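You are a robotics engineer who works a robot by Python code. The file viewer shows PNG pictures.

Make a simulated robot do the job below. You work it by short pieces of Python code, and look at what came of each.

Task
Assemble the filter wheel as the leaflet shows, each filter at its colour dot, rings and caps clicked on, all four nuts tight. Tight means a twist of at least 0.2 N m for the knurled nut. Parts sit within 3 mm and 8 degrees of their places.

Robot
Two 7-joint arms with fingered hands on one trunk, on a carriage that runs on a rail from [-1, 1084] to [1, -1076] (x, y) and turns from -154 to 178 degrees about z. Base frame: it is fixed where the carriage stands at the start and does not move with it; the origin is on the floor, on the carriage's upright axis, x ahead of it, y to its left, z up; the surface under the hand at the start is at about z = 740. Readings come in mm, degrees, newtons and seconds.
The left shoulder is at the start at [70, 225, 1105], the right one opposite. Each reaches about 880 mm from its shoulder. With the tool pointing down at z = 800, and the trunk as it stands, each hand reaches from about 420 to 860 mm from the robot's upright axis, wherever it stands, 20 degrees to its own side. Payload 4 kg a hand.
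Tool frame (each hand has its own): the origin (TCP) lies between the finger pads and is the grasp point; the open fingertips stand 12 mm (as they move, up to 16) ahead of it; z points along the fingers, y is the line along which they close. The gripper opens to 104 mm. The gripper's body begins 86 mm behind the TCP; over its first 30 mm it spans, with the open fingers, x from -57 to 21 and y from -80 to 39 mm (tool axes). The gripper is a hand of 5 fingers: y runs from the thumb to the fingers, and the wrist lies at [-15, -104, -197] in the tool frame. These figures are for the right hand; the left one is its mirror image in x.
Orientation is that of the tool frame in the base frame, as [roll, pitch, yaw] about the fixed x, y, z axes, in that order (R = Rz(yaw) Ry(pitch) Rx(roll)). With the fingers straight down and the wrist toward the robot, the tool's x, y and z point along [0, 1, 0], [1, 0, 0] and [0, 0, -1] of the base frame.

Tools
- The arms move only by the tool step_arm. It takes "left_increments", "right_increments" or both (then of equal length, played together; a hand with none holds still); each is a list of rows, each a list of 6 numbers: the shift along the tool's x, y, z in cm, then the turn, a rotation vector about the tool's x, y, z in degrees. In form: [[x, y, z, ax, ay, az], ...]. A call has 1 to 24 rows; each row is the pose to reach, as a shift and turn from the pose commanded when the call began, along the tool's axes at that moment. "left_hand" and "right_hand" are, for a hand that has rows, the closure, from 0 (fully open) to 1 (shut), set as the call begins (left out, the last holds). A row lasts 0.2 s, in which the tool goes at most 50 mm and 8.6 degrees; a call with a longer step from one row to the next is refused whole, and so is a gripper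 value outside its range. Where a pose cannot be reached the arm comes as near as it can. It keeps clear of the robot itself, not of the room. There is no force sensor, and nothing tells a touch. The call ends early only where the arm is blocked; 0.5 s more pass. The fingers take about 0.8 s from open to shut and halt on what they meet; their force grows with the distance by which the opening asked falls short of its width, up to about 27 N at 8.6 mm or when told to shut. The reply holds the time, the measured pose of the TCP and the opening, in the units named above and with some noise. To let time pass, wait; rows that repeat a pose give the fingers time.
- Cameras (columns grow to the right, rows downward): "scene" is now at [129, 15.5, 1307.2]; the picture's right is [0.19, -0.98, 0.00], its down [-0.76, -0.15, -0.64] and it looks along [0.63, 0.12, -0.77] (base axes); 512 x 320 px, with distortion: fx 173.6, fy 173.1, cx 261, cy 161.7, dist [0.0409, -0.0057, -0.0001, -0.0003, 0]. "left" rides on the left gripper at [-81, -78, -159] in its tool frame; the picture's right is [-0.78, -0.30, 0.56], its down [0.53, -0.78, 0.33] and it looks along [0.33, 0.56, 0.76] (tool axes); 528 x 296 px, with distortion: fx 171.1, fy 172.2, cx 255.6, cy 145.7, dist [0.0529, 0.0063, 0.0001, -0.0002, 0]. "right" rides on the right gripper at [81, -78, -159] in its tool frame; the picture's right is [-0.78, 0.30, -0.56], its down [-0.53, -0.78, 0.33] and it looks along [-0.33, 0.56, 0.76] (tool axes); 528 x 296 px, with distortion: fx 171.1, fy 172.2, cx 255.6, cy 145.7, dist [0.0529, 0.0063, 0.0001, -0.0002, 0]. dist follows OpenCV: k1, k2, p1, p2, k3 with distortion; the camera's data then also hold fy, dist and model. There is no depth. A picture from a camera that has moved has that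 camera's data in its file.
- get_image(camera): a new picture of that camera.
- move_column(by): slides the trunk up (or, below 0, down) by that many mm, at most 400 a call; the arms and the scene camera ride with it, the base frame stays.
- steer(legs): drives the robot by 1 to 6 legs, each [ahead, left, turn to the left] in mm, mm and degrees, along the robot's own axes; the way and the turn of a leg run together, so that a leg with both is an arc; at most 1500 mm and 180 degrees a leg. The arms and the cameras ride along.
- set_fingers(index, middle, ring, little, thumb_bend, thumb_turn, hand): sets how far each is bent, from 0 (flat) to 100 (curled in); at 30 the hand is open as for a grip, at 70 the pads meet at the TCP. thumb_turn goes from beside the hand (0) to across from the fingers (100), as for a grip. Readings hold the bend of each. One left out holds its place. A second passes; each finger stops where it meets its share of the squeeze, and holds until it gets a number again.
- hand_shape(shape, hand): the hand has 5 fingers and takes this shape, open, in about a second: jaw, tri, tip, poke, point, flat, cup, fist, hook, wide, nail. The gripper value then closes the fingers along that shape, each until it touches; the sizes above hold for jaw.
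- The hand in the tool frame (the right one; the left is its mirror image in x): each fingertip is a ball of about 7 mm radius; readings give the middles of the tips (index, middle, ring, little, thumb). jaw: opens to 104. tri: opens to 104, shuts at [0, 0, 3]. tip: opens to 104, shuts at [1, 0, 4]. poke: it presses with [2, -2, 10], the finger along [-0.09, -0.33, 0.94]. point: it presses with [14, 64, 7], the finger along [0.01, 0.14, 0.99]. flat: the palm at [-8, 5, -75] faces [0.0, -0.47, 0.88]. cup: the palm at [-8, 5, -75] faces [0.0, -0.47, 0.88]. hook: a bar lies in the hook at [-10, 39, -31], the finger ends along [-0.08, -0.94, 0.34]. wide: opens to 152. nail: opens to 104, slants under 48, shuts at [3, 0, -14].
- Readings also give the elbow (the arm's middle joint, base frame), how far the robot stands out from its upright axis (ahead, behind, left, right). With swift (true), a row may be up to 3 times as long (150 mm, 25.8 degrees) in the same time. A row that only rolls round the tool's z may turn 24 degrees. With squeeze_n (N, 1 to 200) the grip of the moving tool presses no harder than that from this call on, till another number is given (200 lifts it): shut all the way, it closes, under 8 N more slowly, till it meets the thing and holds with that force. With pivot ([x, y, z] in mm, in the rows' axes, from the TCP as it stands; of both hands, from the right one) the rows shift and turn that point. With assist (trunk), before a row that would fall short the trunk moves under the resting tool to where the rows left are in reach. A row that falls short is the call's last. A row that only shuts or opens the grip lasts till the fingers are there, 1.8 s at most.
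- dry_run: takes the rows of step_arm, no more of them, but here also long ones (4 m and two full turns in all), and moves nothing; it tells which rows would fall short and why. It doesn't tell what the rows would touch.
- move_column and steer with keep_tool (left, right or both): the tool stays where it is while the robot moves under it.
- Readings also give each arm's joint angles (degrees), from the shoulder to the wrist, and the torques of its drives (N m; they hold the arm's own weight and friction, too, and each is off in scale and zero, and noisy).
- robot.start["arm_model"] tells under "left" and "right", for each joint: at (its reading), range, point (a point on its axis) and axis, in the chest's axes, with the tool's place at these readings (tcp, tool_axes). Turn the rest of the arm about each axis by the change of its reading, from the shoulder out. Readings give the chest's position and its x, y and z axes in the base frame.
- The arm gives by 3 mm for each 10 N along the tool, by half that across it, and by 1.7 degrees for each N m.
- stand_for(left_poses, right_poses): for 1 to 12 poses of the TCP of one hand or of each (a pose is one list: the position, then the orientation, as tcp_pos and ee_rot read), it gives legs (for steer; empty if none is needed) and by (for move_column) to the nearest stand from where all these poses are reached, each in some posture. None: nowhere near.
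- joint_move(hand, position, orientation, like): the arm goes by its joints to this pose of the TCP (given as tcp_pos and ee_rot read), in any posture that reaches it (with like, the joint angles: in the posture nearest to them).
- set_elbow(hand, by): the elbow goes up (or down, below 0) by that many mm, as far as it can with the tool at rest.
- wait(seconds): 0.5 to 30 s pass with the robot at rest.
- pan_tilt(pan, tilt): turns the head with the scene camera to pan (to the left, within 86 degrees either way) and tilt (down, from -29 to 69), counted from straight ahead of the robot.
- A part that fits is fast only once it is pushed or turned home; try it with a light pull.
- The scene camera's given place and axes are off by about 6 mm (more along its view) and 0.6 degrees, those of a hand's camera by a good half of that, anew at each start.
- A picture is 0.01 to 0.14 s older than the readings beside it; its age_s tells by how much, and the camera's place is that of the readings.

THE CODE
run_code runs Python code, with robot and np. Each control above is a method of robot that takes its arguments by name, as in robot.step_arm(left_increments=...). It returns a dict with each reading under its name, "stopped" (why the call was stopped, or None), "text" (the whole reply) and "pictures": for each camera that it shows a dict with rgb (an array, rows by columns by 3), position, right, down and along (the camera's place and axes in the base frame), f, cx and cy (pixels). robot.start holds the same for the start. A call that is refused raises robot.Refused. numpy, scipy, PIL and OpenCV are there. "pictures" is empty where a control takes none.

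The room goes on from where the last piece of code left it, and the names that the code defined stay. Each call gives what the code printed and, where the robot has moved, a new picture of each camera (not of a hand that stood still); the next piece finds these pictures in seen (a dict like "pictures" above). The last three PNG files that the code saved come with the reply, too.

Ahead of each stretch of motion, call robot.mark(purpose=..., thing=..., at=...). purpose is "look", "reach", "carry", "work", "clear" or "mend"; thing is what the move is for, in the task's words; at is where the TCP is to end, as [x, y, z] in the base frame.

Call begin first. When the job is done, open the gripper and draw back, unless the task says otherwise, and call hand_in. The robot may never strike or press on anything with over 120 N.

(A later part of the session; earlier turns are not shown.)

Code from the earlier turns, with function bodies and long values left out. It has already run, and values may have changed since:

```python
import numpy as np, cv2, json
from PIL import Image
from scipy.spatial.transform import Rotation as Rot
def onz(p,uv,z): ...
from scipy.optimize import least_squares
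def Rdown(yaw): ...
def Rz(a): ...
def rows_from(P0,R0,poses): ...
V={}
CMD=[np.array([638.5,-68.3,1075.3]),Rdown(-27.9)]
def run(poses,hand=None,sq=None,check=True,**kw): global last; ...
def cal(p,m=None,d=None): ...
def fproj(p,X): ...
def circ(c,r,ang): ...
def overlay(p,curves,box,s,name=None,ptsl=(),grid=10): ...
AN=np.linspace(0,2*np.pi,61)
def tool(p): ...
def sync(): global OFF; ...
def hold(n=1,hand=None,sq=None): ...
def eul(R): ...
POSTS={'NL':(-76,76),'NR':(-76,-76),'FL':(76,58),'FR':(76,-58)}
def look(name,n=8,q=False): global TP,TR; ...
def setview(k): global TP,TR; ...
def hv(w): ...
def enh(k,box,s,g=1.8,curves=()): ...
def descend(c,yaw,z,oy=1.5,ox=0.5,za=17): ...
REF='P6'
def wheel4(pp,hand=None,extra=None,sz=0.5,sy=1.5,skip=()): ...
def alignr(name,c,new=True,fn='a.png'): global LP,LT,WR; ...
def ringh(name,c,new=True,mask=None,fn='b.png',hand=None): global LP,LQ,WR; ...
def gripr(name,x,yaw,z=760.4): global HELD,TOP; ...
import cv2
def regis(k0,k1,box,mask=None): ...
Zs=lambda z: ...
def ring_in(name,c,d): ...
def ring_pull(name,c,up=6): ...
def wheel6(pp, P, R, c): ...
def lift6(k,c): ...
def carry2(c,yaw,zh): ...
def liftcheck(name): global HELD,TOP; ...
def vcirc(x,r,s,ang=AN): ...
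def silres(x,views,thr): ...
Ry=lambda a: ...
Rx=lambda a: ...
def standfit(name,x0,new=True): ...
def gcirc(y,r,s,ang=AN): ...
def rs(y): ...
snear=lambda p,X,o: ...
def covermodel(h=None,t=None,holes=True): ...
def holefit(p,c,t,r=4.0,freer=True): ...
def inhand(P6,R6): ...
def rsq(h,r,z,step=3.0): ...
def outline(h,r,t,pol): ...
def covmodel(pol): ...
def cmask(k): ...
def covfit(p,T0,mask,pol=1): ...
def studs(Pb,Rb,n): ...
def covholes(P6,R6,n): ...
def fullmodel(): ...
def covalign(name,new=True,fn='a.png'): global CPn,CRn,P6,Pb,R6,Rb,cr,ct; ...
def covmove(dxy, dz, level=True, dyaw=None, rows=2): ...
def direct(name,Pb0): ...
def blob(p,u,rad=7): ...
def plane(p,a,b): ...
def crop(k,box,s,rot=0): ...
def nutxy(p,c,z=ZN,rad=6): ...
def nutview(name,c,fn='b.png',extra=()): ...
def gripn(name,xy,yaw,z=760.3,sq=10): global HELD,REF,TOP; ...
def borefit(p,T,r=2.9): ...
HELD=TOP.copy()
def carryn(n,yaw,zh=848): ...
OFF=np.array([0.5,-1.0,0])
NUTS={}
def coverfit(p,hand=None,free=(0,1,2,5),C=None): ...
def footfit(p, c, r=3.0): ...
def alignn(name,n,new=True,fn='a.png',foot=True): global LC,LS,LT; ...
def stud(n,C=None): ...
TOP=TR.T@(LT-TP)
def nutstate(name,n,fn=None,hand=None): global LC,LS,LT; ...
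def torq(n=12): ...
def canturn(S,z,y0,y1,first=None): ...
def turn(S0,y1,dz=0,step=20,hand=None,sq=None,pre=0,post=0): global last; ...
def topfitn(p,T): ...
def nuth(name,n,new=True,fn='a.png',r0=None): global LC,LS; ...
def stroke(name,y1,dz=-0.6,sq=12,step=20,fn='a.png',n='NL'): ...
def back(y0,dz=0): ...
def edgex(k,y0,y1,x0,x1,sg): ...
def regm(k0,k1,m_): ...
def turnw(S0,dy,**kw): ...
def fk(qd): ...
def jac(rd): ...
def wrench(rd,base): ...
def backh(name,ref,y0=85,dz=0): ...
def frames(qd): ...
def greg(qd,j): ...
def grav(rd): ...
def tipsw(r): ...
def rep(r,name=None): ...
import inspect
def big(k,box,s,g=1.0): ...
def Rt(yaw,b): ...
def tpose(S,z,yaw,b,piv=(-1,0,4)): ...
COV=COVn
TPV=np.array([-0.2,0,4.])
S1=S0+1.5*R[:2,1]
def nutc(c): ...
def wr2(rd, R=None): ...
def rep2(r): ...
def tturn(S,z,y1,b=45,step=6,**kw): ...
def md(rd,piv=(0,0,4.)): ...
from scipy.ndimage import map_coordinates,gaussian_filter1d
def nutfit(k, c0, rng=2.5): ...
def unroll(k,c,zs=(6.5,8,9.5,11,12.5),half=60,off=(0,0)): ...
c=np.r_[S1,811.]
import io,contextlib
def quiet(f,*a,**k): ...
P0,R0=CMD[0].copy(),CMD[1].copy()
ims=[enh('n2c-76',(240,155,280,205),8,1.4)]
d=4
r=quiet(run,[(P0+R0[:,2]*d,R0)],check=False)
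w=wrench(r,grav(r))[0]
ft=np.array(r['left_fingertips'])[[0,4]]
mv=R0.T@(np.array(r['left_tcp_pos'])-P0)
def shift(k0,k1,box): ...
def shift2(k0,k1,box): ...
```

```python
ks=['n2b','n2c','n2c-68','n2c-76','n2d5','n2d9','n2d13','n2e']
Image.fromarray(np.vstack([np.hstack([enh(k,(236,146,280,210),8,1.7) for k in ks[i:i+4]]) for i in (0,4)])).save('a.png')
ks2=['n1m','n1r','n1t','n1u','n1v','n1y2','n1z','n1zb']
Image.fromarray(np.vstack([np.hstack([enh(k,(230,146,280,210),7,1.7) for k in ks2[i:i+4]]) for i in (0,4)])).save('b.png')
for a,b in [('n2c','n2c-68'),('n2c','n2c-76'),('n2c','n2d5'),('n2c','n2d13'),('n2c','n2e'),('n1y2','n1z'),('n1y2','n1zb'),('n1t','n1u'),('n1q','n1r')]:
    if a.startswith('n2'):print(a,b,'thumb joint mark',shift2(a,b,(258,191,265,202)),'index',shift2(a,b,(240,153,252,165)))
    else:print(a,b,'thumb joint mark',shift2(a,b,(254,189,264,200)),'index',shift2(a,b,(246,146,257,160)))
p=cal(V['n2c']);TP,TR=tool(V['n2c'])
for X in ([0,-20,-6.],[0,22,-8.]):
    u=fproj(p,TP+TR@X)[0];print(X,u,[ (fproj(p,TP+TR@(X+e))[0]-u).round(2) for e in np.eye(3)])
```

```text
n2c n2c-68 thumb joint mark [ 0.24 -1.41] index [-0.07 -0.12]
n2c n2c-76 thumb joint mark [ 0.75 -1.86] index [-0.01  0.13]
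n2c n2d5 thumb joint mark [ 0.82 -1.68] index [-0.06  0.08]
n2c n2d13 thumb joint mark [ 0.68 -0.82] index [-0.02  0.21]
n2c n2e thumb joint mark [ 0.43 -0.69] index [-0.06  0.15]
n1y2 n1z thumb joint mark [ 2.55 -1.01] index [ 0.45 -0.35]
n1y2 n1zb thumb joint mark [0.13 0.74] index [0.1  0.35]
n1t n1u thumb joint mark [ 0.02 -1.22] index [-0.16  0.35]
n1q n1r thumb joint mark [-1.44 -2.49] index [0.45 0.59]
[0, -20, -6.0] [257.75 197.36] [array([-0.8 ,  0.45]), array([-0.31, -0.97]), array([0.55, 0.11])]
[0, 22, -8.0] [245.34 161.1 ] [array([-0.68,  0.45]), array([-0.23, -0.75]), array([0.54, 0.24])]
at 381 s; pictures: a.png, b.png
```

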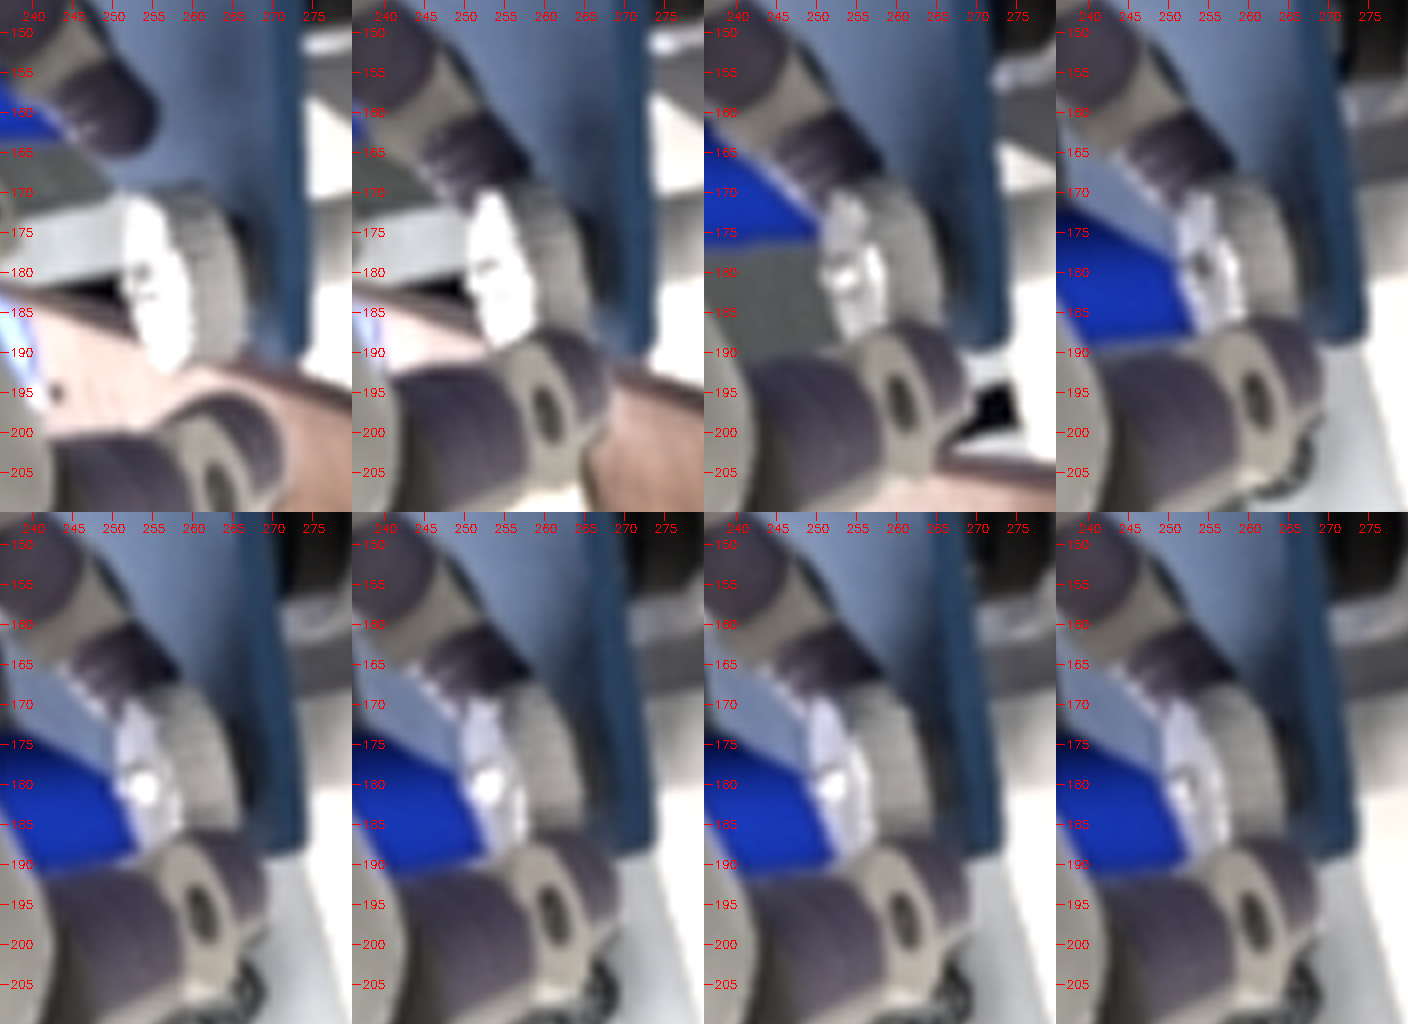

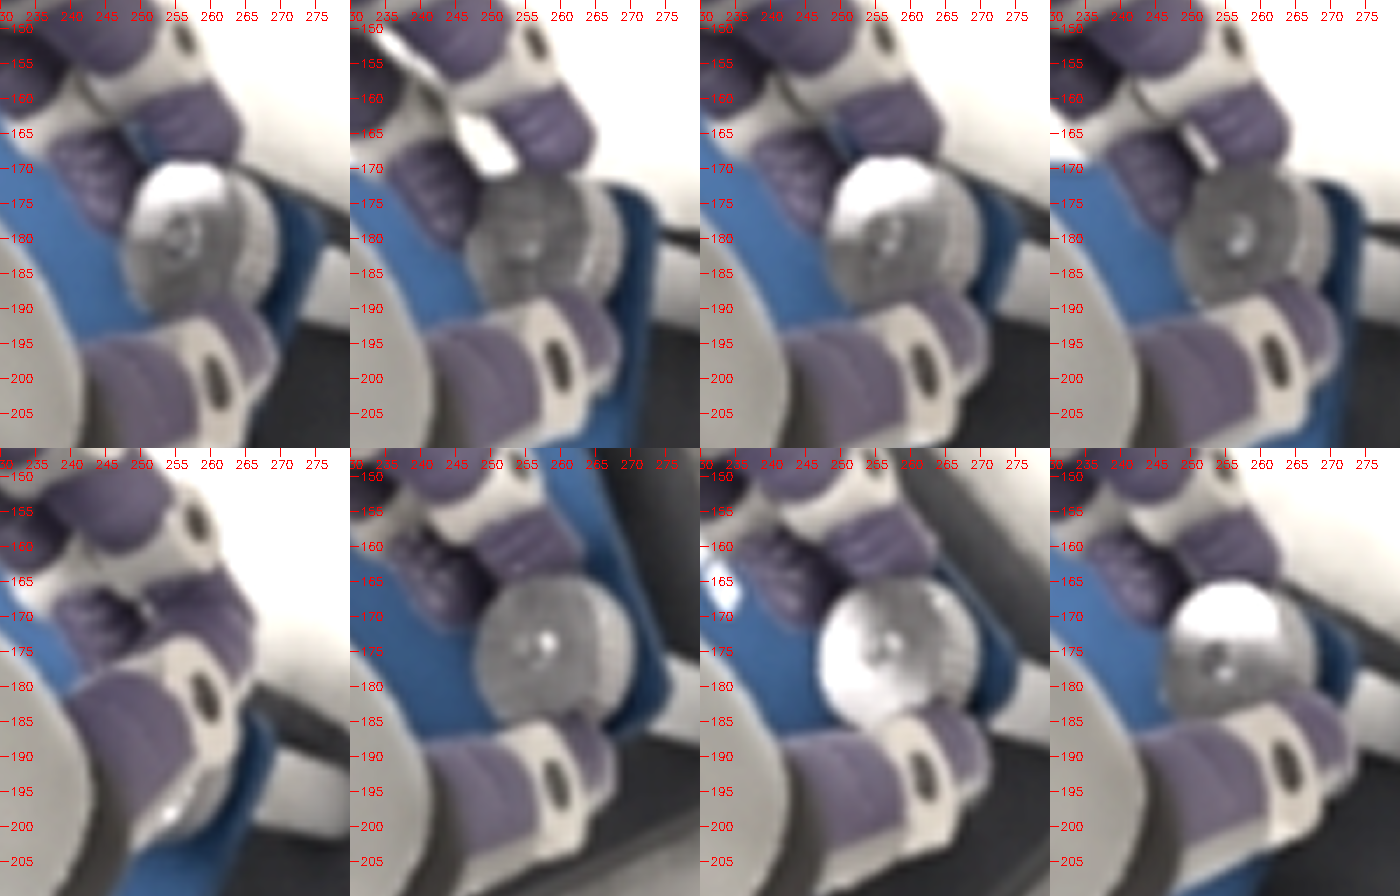

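```python
robot.mark(purpose='look',thing='friction of the pinch on the knurled nut',at=[float(x) for x in tpose(S1,823.6,-76,45,TPV)[0]])
r=quiet(run,[tpose(S1,821.5,-76,45,TPV),tpose(S1,823.6,-76,45,TPV)],hand=hv(27),sq=200,check=False);rep2(r)
p=look('n2f',8,q=True)
r=quiet(hold,1,1.0,200);rep2(r);print(wrench(r,grav(r))[0])
p=look('n2g',8,q=True)
Image.fromarray(np.hstack([enh(k,(236,146,280,210),8,1.7) for k in ('n2c','n2f','n2g')])).save('b.png')
print(shift2('n2c','n2g',(255,168,272,184)),shift2('n2c-76','n2g',(255,168,272,184)))
```

```text
t 381.5 yaw -76 bend [59.0, 60.0, 100.0] tips [[0.0, 20.2, 4.4], [-0.2, -21.6, 2.8]] F [1.4 0.9 0.7] M [0.03 0.02 0.04] sd [0.14 0.06 0.13] tq [-0.21 -0.01 -0.06]
  t 382.9 yaw -76 bend [63.0, 63.0, 100.0] tips [[0.4, 15.4, 3.7], [-0.8, -16.5, 3.4]] F [0.3 1.1 0.5] M [-0.04  0.02  0.09] sd [0.14 0.06 0.13] tq [-0.16  0.25 -0.01]
[-0.44  1.38  0.54 -0.05  0.11 -0.02]
[ 1.94 -1.28] [1.33 0.05]
at 383 s; pictures: scene, left, b.png
```

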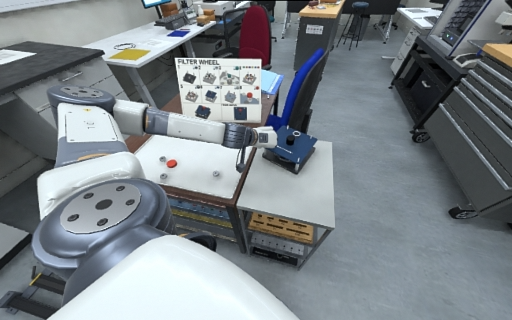

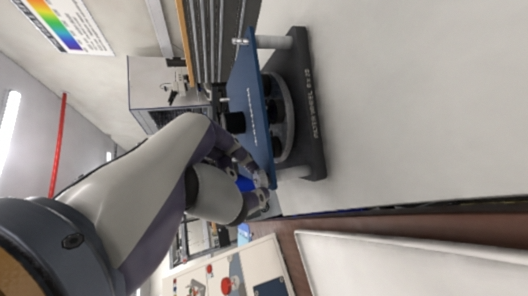

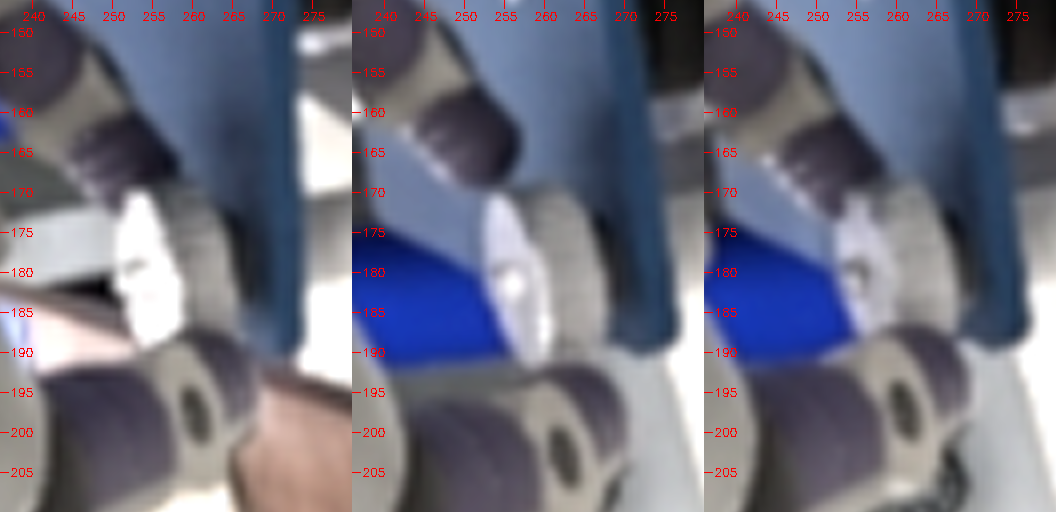

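```python
P0,R0=CMD[0].copy(),CMD[1].copy()
r=quiet(run,[(P0+R0@np.array([0.5,-3.2,16])*f,R0) for f in (0.4,0.75,1)],check=False);w=wrench(r,grav(r))[0];ft=np.array(r['left_fingertips'])[[0,4]]
print('t',r['time_s'],'F',w,'tips',ft.tolist(),'tcp moved',(R0.T@(np.array(r['left_tcp_pos'])-P0)).round(1))
p=look('n2h',8,q=True)
Image.fromarray(np.hstack([enh(k,(236,146,280,210),8,1.7) for k in ('n2g','n2h','n2d13')])).save('b.png')
print('nut',shift2('n2g','n2h',(257,168,274,184)),'thumb',shift2('n2g','n2h',(258,191,265,202)),'index',shift2('n2g','n2h',(240,153,252,165)),'far',shift2('n2g','n2h',(90,40,170,110)))
```

```text
t 384.0 F [-14.97  -6.36  -3.16  -0.11   0.25   0.17] tips [[-3.1, 1.9, -0.9], [3.7, 2.4, -5.1]] tcp moved [ 8.9  0.5 17.5]
nut [-1.75 -7.7 ] thumb [-0.01  0.48] index [0.74 5.14] far [ 2.65 -0.44]
at 384 s; pictures: scene, left, b.png
```

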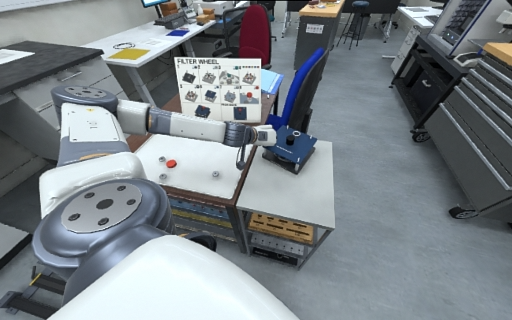

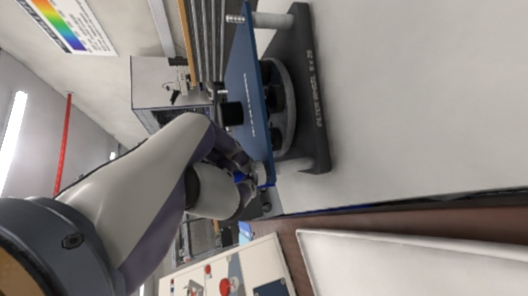

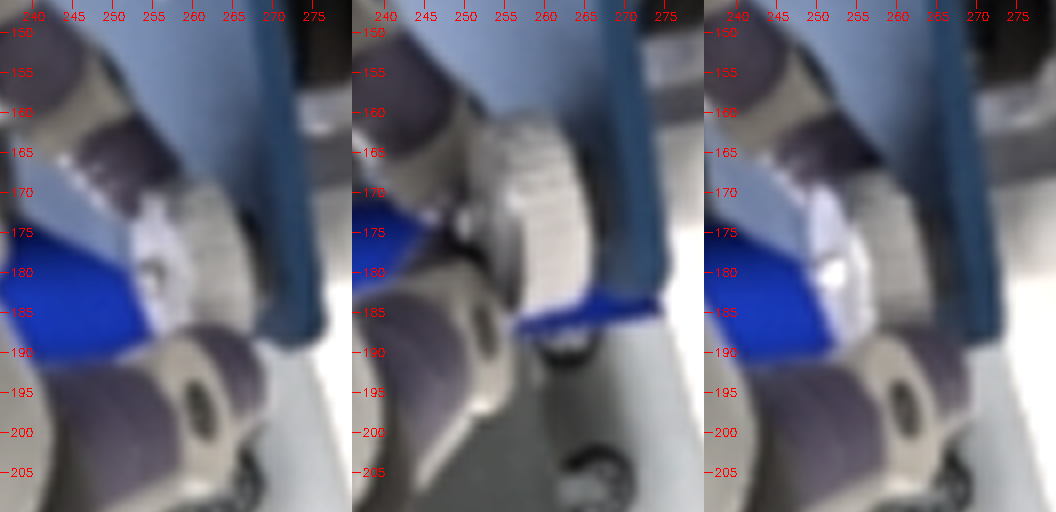

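```python
robot.mark(purpose='clear',thing='knurled nut (near left)',at=[float(x) for x in CMD[0]+[0,0,34]])
P1=CMD[0].copy()
r=quiet(run,[(P1+[0,0,9],R0)],check=False);print(wrench(r,grav(r))[0],np.array(r['left_fingertips'])[[0,4]].tolist(),R0.T@(np.array(r['left_tcp_pos'])-CMD[0]))
r=run([(P1+[0,0,16],R0),(P1+[0,0,26],R0),(P1+[0,0,34],R0)],hand=hv(20),sq=200,check=False);print(wrench(r,grav(r))[0])
p=look('n2i',10);c=stud('NL')
Image.fromarray(enh('n2i',(200,0,380,220),4,1.4,[circ(stud(n)+[0,0,h],3,AN) for n in POSTS for h in (0,17.5)]+nutc(c))).save('a.png')
```

```text
[-6.14  0.61  2.38 -0.04 -0.03  0.03] [[-6.0, -15.8, -8.4], [2.1, 14.1, -8.2]] [ 1.84  0.38 -2.25]
t 386.0 tcp [664.9   1.8 849.1] yaw -76.1 rot [179.9, -44.9, 14.0] cmd [665.99   2.04 849.61] w 20.3  
[0.86 0.63 1.56 0.02 0.01 0.03]
n2i true [666.43   1.56 849.02] yaw -75.98 tilt [39.37  9.91] true-cmd [ 0.44 -0.48 -0.59] dz 0.18
at 386 s; pictures: scene, left, a.png
```

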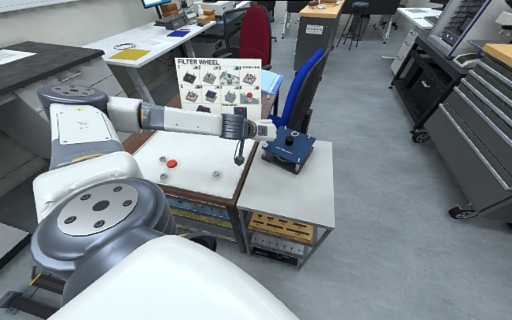

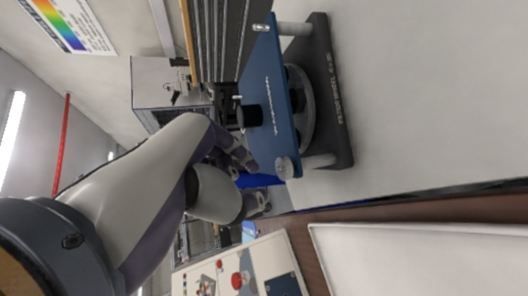

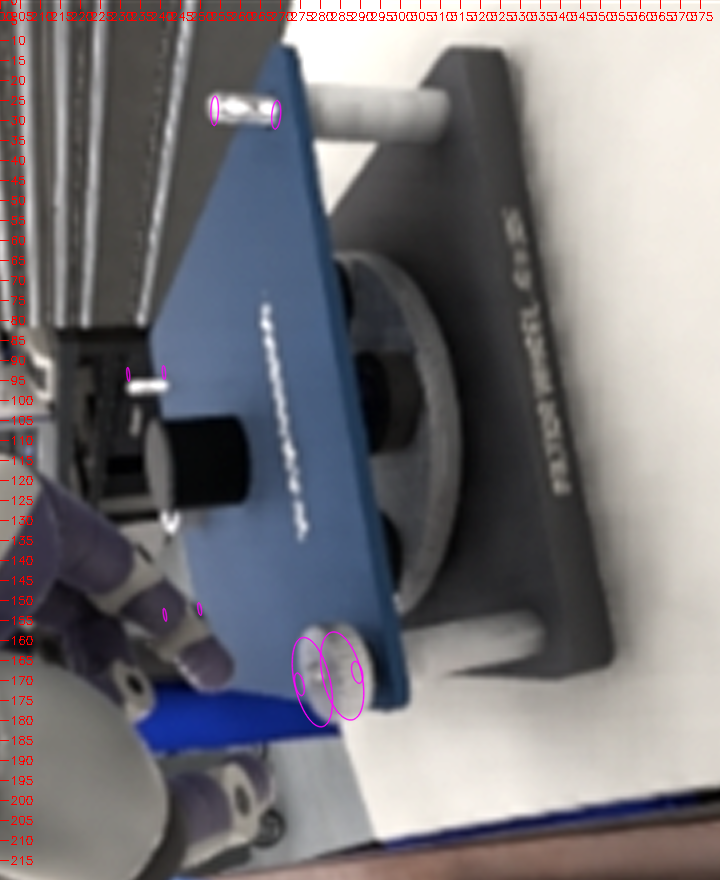

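```python
p=setview('n2i')
Image.fromarray(np.hstack([enh('n2i',(245,10,285,45),10,1.0),enh('n2i',(222,80,262,115),10,1.0),enh('n2i',(265,150,305,185),10,1.0)])).save('a.png')
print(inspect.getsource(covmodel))
obs={'NR':((261,27),8.7),'FR':((237,96.3),8.7),'NL':((279,167.5),14)}
def rs(x):
    C=(COV[0]+[x[0],x[1],0],Rz(x[2])@COV[1]);return np.concatenate([fproj(p,stud(n,C)+[0,0,h])[0]-u for n,(u,h) in obs.items()])
s=least_squares(rs,[0,0,0.]);print(s.x,rs(s.x).round(1))
C1=(COV[0]+[s.x[0],s.x[1],0],Rz(s.x[2])@COV[1])
P,R,i2,e2=coverfit(p,C=C1);print(P,eul(R),i2)
q=dict(p);q['rgb']=np.clip(p['rgb']*1.4,0,255).astype(np.uint8)
Image.fromarray(overlay(q,[circ(stud(n,(P,R))+[0,0,h],3,AN) for n in POSTS for h in (0,17.5)]+nutc(stud('NL',(P,R))),(200,0,380,220),4,None,[e2],20)).save('b.png')
```

```text
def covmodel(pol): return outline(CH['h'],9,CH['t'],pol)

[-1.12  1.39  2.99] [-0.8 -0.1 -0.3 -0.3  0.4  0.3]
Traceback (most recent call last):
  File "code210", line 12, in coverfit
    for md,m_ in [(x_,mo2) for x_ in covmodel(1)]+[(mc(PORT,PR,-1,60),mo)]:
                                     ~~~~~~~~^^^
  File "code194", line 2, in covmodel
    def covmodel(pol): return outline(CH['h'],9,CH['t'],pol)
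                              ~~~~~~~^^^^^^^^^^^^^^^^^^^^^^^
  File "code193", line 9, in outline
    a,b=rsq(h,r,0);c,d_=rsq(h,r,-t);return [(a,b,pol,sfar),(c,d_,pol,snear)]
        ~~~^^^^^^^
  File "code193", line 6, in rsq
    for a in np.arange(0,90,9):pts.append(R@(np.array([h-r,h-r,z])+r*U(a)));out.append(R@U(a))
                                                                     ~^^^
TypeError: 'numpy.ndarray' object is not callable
at 386 s; pictures: a.png
```

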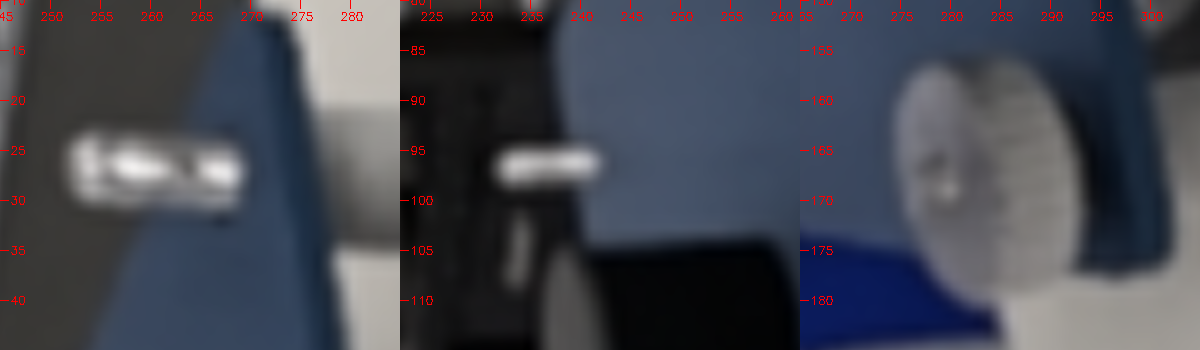

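```python
import dis,types
U=lambda a:np.array([np.cos(np.radians(a)),np.sin(np.radians(a)),0.])
def gl(co):
    s={i.argval for i in dis.get_instructions(co) if i.opname=='LOAD_GLOBAL'}
    for c_ in co.co_consts:
        if isinstance(c_,types.CodeType):s|=gl(c_)
    return s
_mine={'H','an','m','a','sp','wn','c','S','P','R','Rt','shift','md','obs','rs','s','q','d','ps','ws','ks','X','u','w','ft','mv','ims','P0','R0','P1','S1','C1','cur','big','co','Mw','L','b','t','y0','y1','ys','U','k','n','r','i','e','p','f','y','r0','nutc','quiet','unroll','nutfit'}
for _k,_v in list(globals().items()):
    if isinstance(_v,types.FunctionType) and _v.__code__.co_filename.startswith('code'):
        _u=gl(_v.__code__)&_mine
        if _u:print(_k,_u)
P,R,i2,e2=coverfit(p,C=C1);print(P,eul(R),i2)
q=dict(p);q['rgb']=np.clip(p['rgb']*1.4,0,255).astype(np.uint8)
Image.fromarray(overlay(q,[circ(stud(n,(P,R))+[0,0,h],3,AN) for n in POSTS for h in (0,17.5)]+nutc(stud('NL',(P,R))),(200,0,380,220),4,None,[e2],20)).save('b.png')
```

```text
pocket {'U'}
resw {'y0'}
wheel3 {'U'}
wheel4 {'U'}
Zs {'s'}
wheel6 {'U'}
vcirc {'U'}
silr {'p'}
rr {'p'}
rs {'p', 'obs'}
rsq {'U'}
tpose {'Rt'}
[696.5  -96.05 811.89] [  0.    0.  -18.3] (34, 0.101)
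at 386 s; pictures: b.png
```

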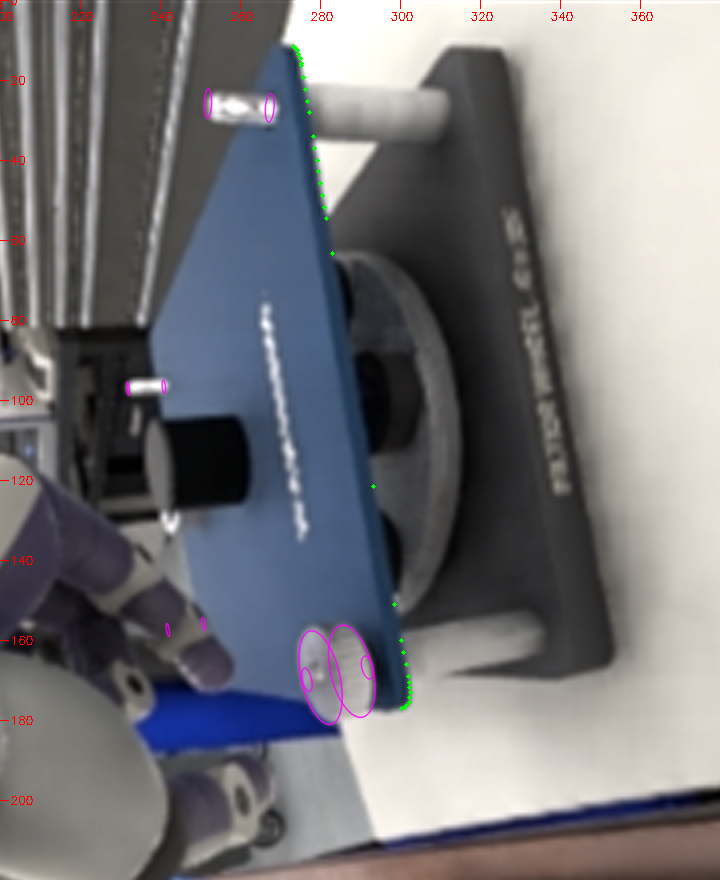

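```python
COV=(np.array([698.,-97.5,810.6]),Rz(-18.5));PIV=np.array([-0.3,-0.4,0])
def dr(ps):
    return robot.dry_run(left_increments=rows_from(CMD[0],CMD[1],ps))['text'].split('\n')[0]
def seg(a,b,n):
    r0=Rot.from_matrix(a[1]);dv=(r0.inv()*Rot.from_matrix(b[1])).as_rotvec()
    return [(a[0]+(b[0]-a[0])*f,(r0*Rot.from_rotvec(dv*f)).as_matrix()) for f in np.linspace(0,1,n+1)[1:]]
for nm,xy in (('nut2',(507.4,168)),('nut3',(447,365)),('nut4',(528.5,423.5)),('cap',(515,371))):
    for y in (-60,-20,20,55,80):
        h=(np.r_[xy,860.],Rdown(y));t=dr(seg(CMD,h,4)+[(np.r_[xy,760.],Rdown(y))]);print(nm,y,t[:70])
for n in ('FR','NR','FL'):
    for y0 in (85,60,30):
        h=(np.r_[stud(n)[:2],870.],Rdown(y0));ys=np.arange(y0,-171,-20)
        t=dr(seg(CMD,h,4)+[(np.r_[stud(n)[:2],827.],Rdown(y)) for y in ys]);print(n,y0,t[:100])
```

```text
nut2 -60 every row is in reach
nut2 -20 every row is in reach
nut2 20 every row is in reach
nut2 55 every row is in reach
nut2 80 every row is in reach
nut3 -60 every row is in reach
nut3 -20 every row is in reach
nut3 20 every row is in reach
nut3 55 every row is in reach
nut3 80 every row is in reach
nut4 -60 every row is in reach
nut4 -20 every row is in reach
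nut4 20 every row is in reach
nut4 55 every row is in reach
nut4 80 every row is in reach
cap -60 every row is in reach
cap -20 every row is in reach
cap 20 every row is in reach
cap 55 every row is in reach
cap 80 every row is in reach
FR 85 left hand would fall short: row 16, 17 (row 16: the arm is stretched; short by 2.0 mm and 21.0 degre
FR 60 left hand would fall short: row 14, 15, 16 (row 14: the arm is stretched; short by 1.0 mm and 6.0 de
FR 30 left hand would fall short: row 13, 14, 15 (row 13: the arm is stretched; short by 1.0 mm and 16.0 d
NR 85 every row is in reach
NR 60 every row is in reach
NR 30 every row is in reach
FL 85 left hand would fall short: row 15, 16, 17 (row 15: joint 4 at its end (1 is at the shoulder); short
FL 60 left hand would fall short: row 14, 15, 16 (row 14: joint 4 at its end (1 is at the shoulder); short
FL 30 left hand would fall short: row 12, 13, 14, 15 (row 12: the arm is stretched; short by 2.0 mm and 8.
at 386 s; pictures: scene
```

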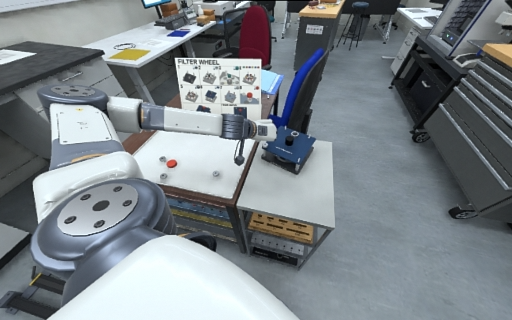

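```python
xy=np.array([507.4,168.]);yaw=55
tg=np.r_[xy,0]-Rdown(yaw)@[0,1.3,0]
robot.mark(purpose='reach',thing='second knurled nut',at=[float(tg[0]),float(tg[1]),783.])
r=robot.hand_shape(shape='tri',hand='left');last=r
s=CMD[0].copy();ps=[]
N=20
for f in np.linspace(0,1,N+1)[1:]:
    g=f*f*(3-2*f);g2=min(1,f/0.9)
    pos=s+(np.r_[tg[:2],s[2]]-s)*min(1,g*1.02)
    pos[2]=s[2]+18*np.sin(np.pi*min(1,f/0.7))*(f<0.7)-(s[2]-795)*max(0,(f-0.6)/0.4)**1.5
    ps.append((pos,Rt(-76+(yaw+76)*g2,45*max(0,1-f/0.8))))
ps+=[(np.r_[tg[:2],787.],Rdown(yaw)),(np.r_[tg[:2],783.],Rdown(yaw))]
pr=[CMD]+ps;print(max(np.degrees((Rot.from_matrix(a[1]).inv()*Rot.from_matrix(b[1])).magnitude()) for a,b in zip(pr[:-1],pr[1:])),max(np.linalg.norm(a[0]-b[0]) for a,b in zip(pr[:-1],pr[1:])))
r=run(ps,hand=hv(37),sq=200)
p=look('m2');sync();c,u=nutxy(p,xy);print(c,TR.T@(c-TP));nutview('m2',c,'c.png')
```

```text
7.801638730961732 17.713775318633218
t 391.9 tcp [506.4 168.2 782.8] yaw 54.6 rot [-180.0, 0.1, 144.6] cmd [506.65 166.94 783.  ] w 38.7  
m2 true [508.09 166.84 782.77] yaw 54.77 tilt [-0.01  0.  ] true-cmd [ 1.43 -0.09 -0.23] dz 0.06
[506.   169.45 759.  ] [ 3.21  0.93 23.77]
at 392 s; pictures: scene, left, c.png
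```

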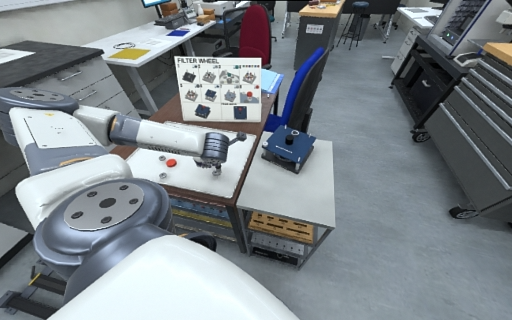

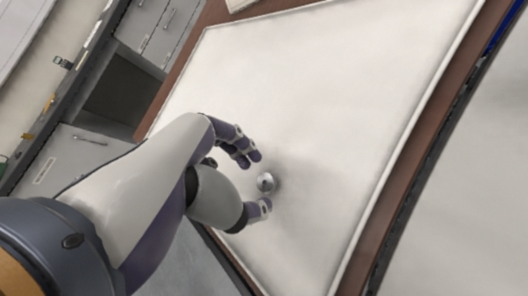

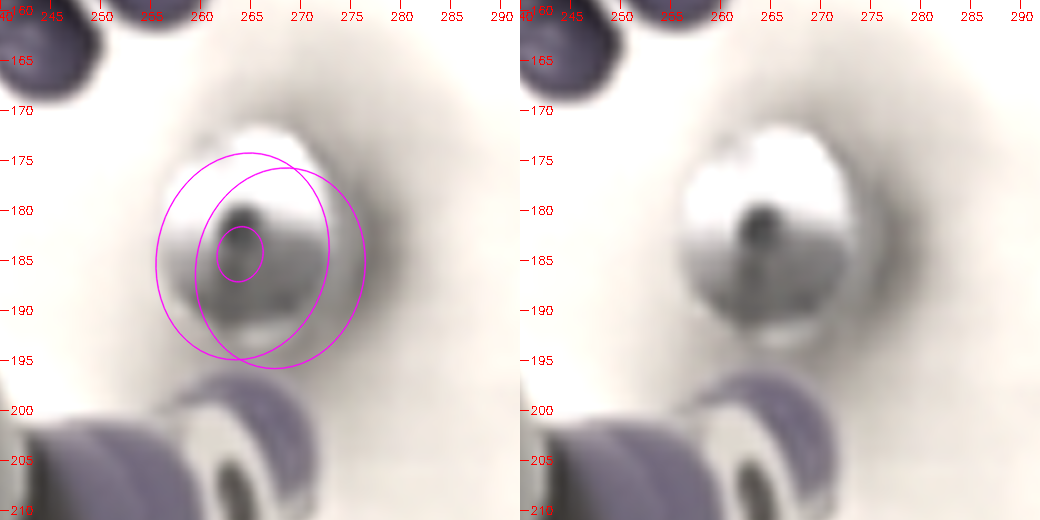

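```python
def bore2(p,u,z=759.):
    c=onz(p,np.array(u,float),z)
    for it in range(2):c,i,e=borefit(p,c)
    return c,i,e
c,i,e=bore2(p,(264.2,181.7));print(c,i,TR.T@(c-TP),fproj(p,c))
r=descend(c,yaw,760.3,oy=1.8,ox=0.3)
p=look('m2a',8,q=True);c,i,e=borefit(p,c);print(c,i,TR.T@(c-TP));nutview('m2a',c,'c.png')
```

```text
[508.65 171.12 759.  ] ((32, 0.16), np.float64(2.76)) [ 2.    3.82 23.77] [[263.96 181.69]]
t 393.1 tcp [506.3 169.6 760.7] yaw 55.2 rot [180.0, 0.2, 145.2] cmd [506.43 169.56 759.8 ] w 38.7  
[508.79 169.19 759.  ] ((32, 0.11), np.float64(2.67)) [-0.38  2.05  1.59]
at 393 s; pictures: scene, left, c.png
```

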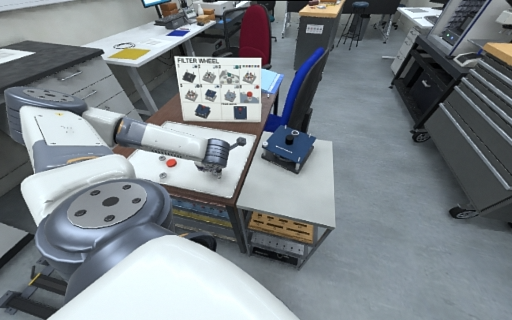

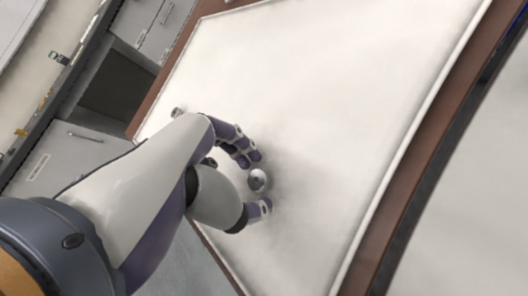

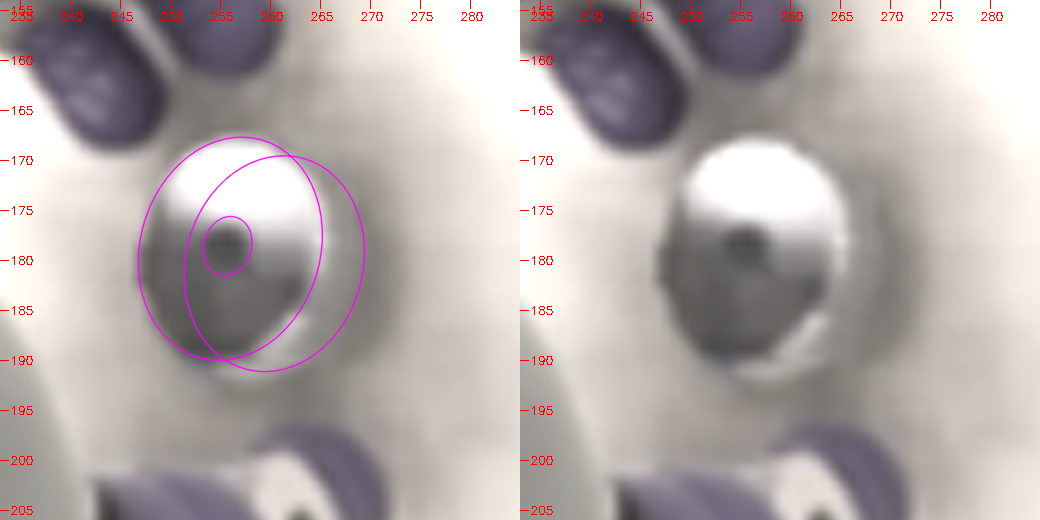

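```python
def closen(name,c):
    global TOP,HELD,REF
    r=hold(1,1.0,10);print(np.array(r['left_fingertips'])[[0,1,4]].tolist())
    p=look(name,12);sync();c=TP+TR@np.r_[0.3,0.6,(TR.T@(c-TP))[2]]
    for it in range(2):c,i,e=borefit(p,c)
    TOP=TR.T@(c-TP);HELD=TOP.copy();REF=name;print('nut',c,i,'in tool',TOP,fproj(p,c));nutview(name,c,'c.png')
closen('m2b',c)
p=setview('n1b');print('nut 1 was',borefit(p,TP+TR@np.r_[0.3,0.6,TOP[2]])[0]-TP,OFF)
```

```text
t 394.5 tcp [506.3 169.6 760.8] yaw 55.2 rot [180.0, 0.2, 145.2] cmd [506.43 169.56 759.8 ] w 18.8  
[[-7.7, 15.9, 3.6], [9.7, 14.9, 4.1], [0.2, -18.3, 3.6]]
m2b true [507.29 167.81 760.69] yaw 55.15 tilt [ 0.11 -0.07] true-cmd [ 0.86 -1.75  0.89] dz 0.26
nut [508.55 168.51 759.  ] ((32, 0.15), np.float64(2.75)) in tool [-0.63  1.29  1.69] [[256.13 179.09]]
nut 1 was [ 0.46  1.14 -1.69] [ 0.86 -1.75  0.89]
at 394 s; pictures: scene, left, c.png
```

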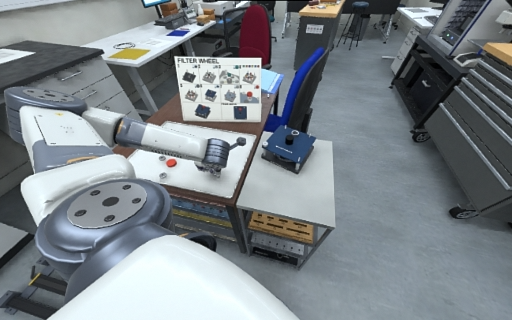

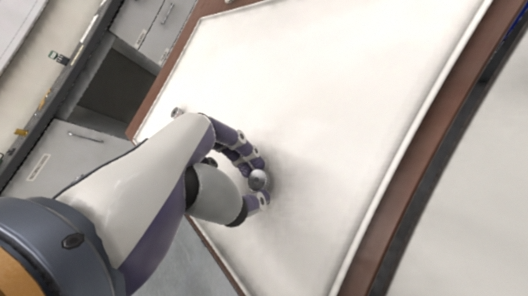

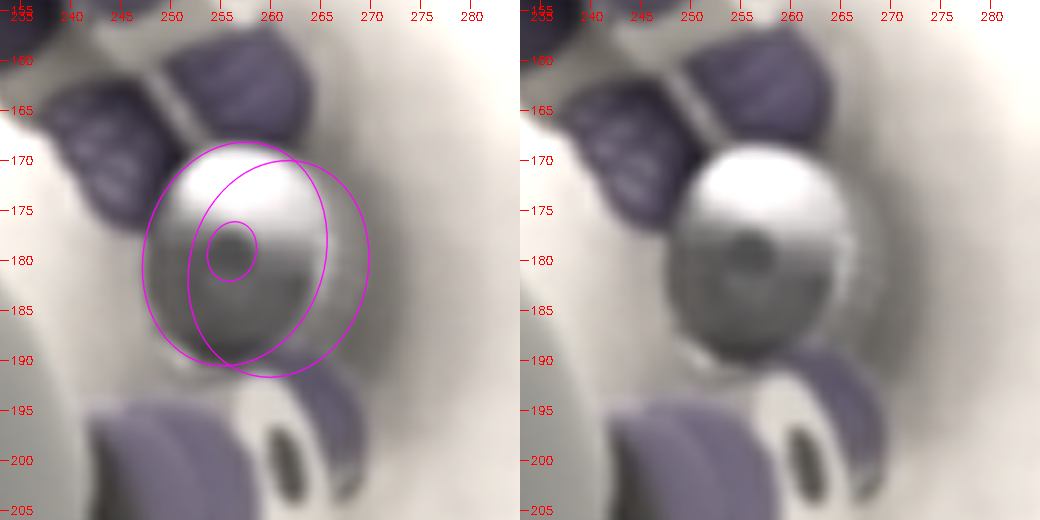

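```python
OFF[:]=[0.5,-1,0]
c=stud('FR');robot.mark(purpose='carry',thing='second knurled nut',at=[float(c[0]),float(c[1]),829.])
r=carryn('FR',62)
d1,d2=alignn('m2c','FR')
```

```text
t 398.1 tcp [ 748.4 -177.8  848.6] yaw 61.9 rot [179.8, 0.1, 151.9] cmd [ 749.59 -176.43  848.  ] w 17.0  
m2c true [ 750.51 -178.36  848.4 ] yaw 61.82 tilt [0.14 0.23] true-cmd [ 0.91 -1.94  0.4 ] dz 0.46
in-hand shift [0.09 0.49 0.  ] ((32, 0.05), np.float64(2.86)) cover [699.31 -96.69 810.62] -18.27 (54, 0.082) 
 by cover: stud-bore [1.06 1.48] in tool [-0.23  1.64] nut bottom over cover 22.09
 by foot: stud-bore [1.3  0.56] in tool [-0.88  0.94] (31, 0.07)
at 398 s; pictures: scene, left, a.png
```

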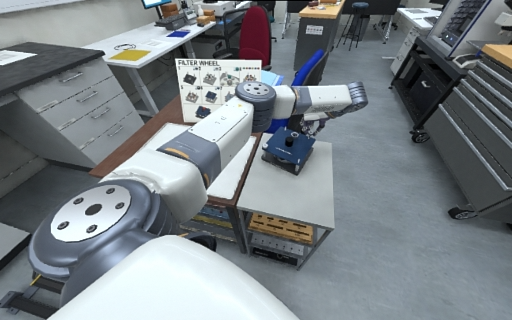

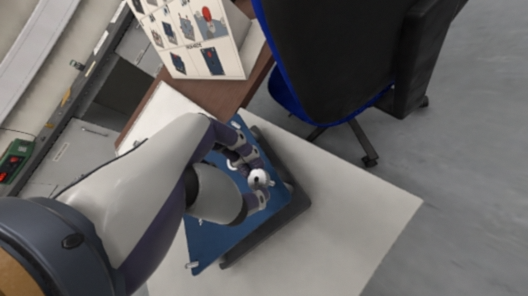

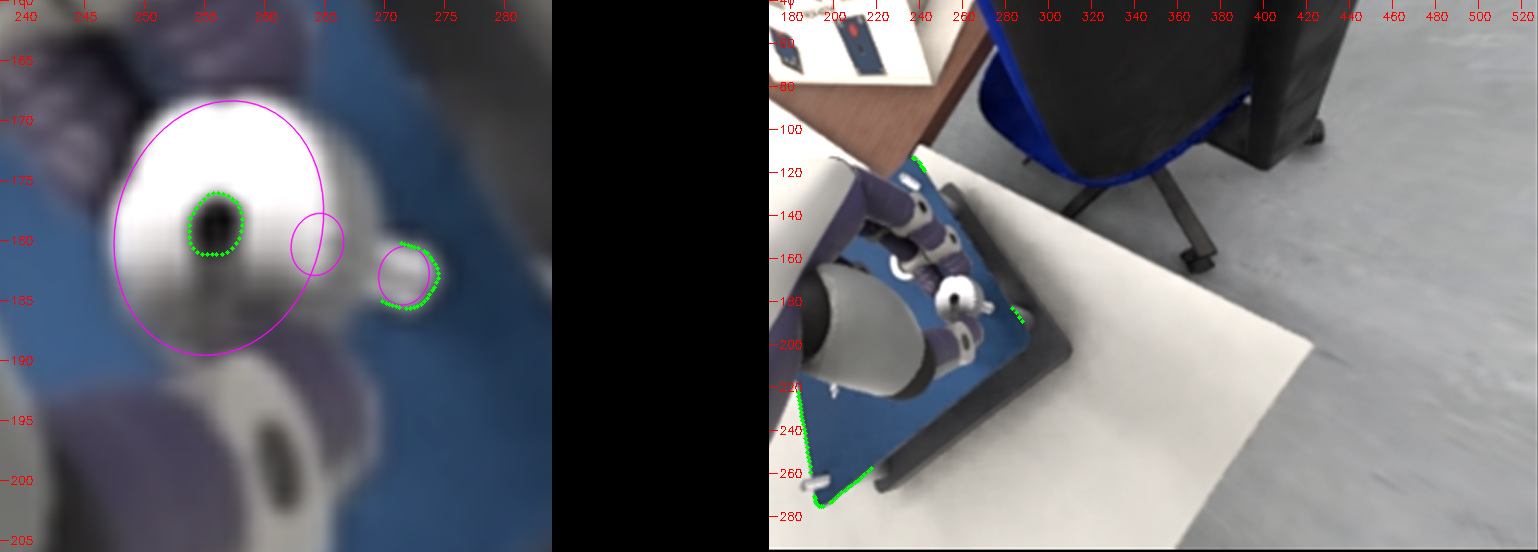

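```python
COV=LC
a=CMD[0]+[1.05,1.5,0];Rr=CMD[1].copy()
r=run([(np.r_[a[:2],z],Rr) for z in (846.3,845,843.5,841.5,839.5,837.5)]);print(wrench(r,grav(r))[0])
lag,hb=nutstate('m2d','FR','a.png')
```

```text
t 399.6 tcp [ 751.3 -175.3  837.2] yaw 61.9 rot [179.8, 0.1, 151.9] cmd [ 750.64 -174.93  837.5 ] w 17.1  
[-0.18  0.23  0.12 -0.04  0.03 -0.07]
m2d hand over cover 27.11 lag 0.08 nut bottom over cover (on axis) 12.57 side 0.53 stud in tool [-0.53  0.69] shift [0.33 0.44] cover [699.64 -95.93 810.43] -18.42 (50, 0.092) yaw lag -0.26
at 400 s; pictures: scene, left, a.png
```

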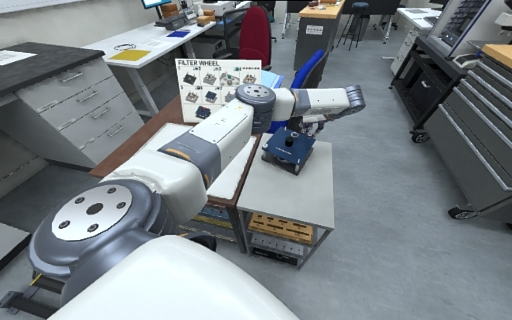

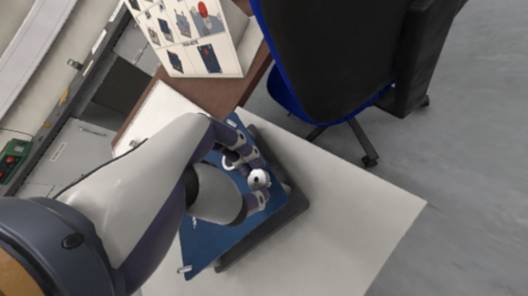

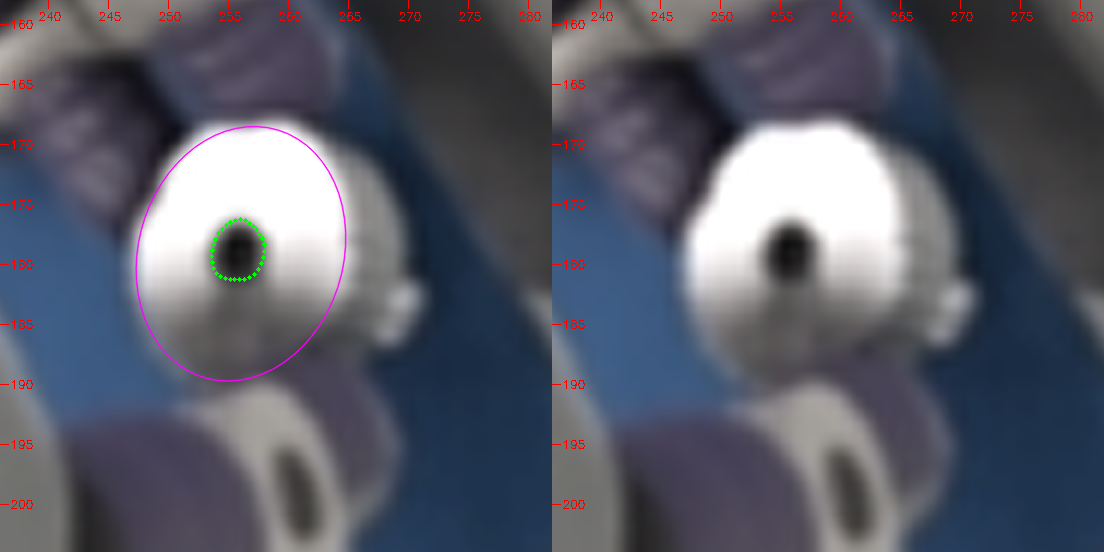

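```python
r=run([(np.r_[a[:2],z],Rr) for z in (834.5,831.5,829,827.5,826.6)]);print(wrench(r,grav(r))[0])
lag,hb=nutstate('m2e','FR')
S0=(CMD[0]+CMD[1]@PIV)[:2];print(S0)
assert 0.8<lag<4.5
robot.mark(purpose='work',thing='second knurled nut',at=[float(S0[0]),float(S0[1]),826.1])
r=turn(S0,-105,-0.5,step=20);print(wrench(r,grav(r))[0],md(r)[0],tipsw(r).tolist())
NUTS['FR']=1
lag,hb=nutstate('m2f','FR','a.png')
```

```text
t 400.9 tcp [ 750.8 -176.8  828.8] yaw 61.9 rot [179.8, 0.2, 151.9] cmd [ 750.64 -174.93  826.6 ] w 17.6  
[-0.49  0.67  2.92 -0.01  0.03  0.05]
m2e hand over cover 17.96 lag 1.82 nut bottom over cover (on axis) 2.45 side 0.01 stud in tool [0.1  1.12] shift [0.78 0.02] cover [698.18 -96.5  810.42] -18.31 (50, 0.12) yaw lag -0.10
[ 750.72 -175.42]
t 403.3 tcp [ 751.4 -176.8  827.5] yaw -105.2 rot [179.4, -0.3, -15.2] cmd [ 750.91 -175.88  826.1 ] w 17.8  
[-3.66  1.57  1.91  0.18 -0.04  0.  ] -0.03348358162581191 [[-8.2, 14.8, 2.9], [9.3, 13.4, 3.5], [0.4, -17.4, 2.6]]
m2f hand over cover 15.89 lag 0.79 nut bottom over cover (on axis) 3.61 side 0.39 stud in tool [-0.86  0.47] shift [1.95 0.75] cover [697.26 -96.79 811.75] -18.69 (159, 0.07) yaw lag -0.30
at 403 s; pictures: scene, left, a.png
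```

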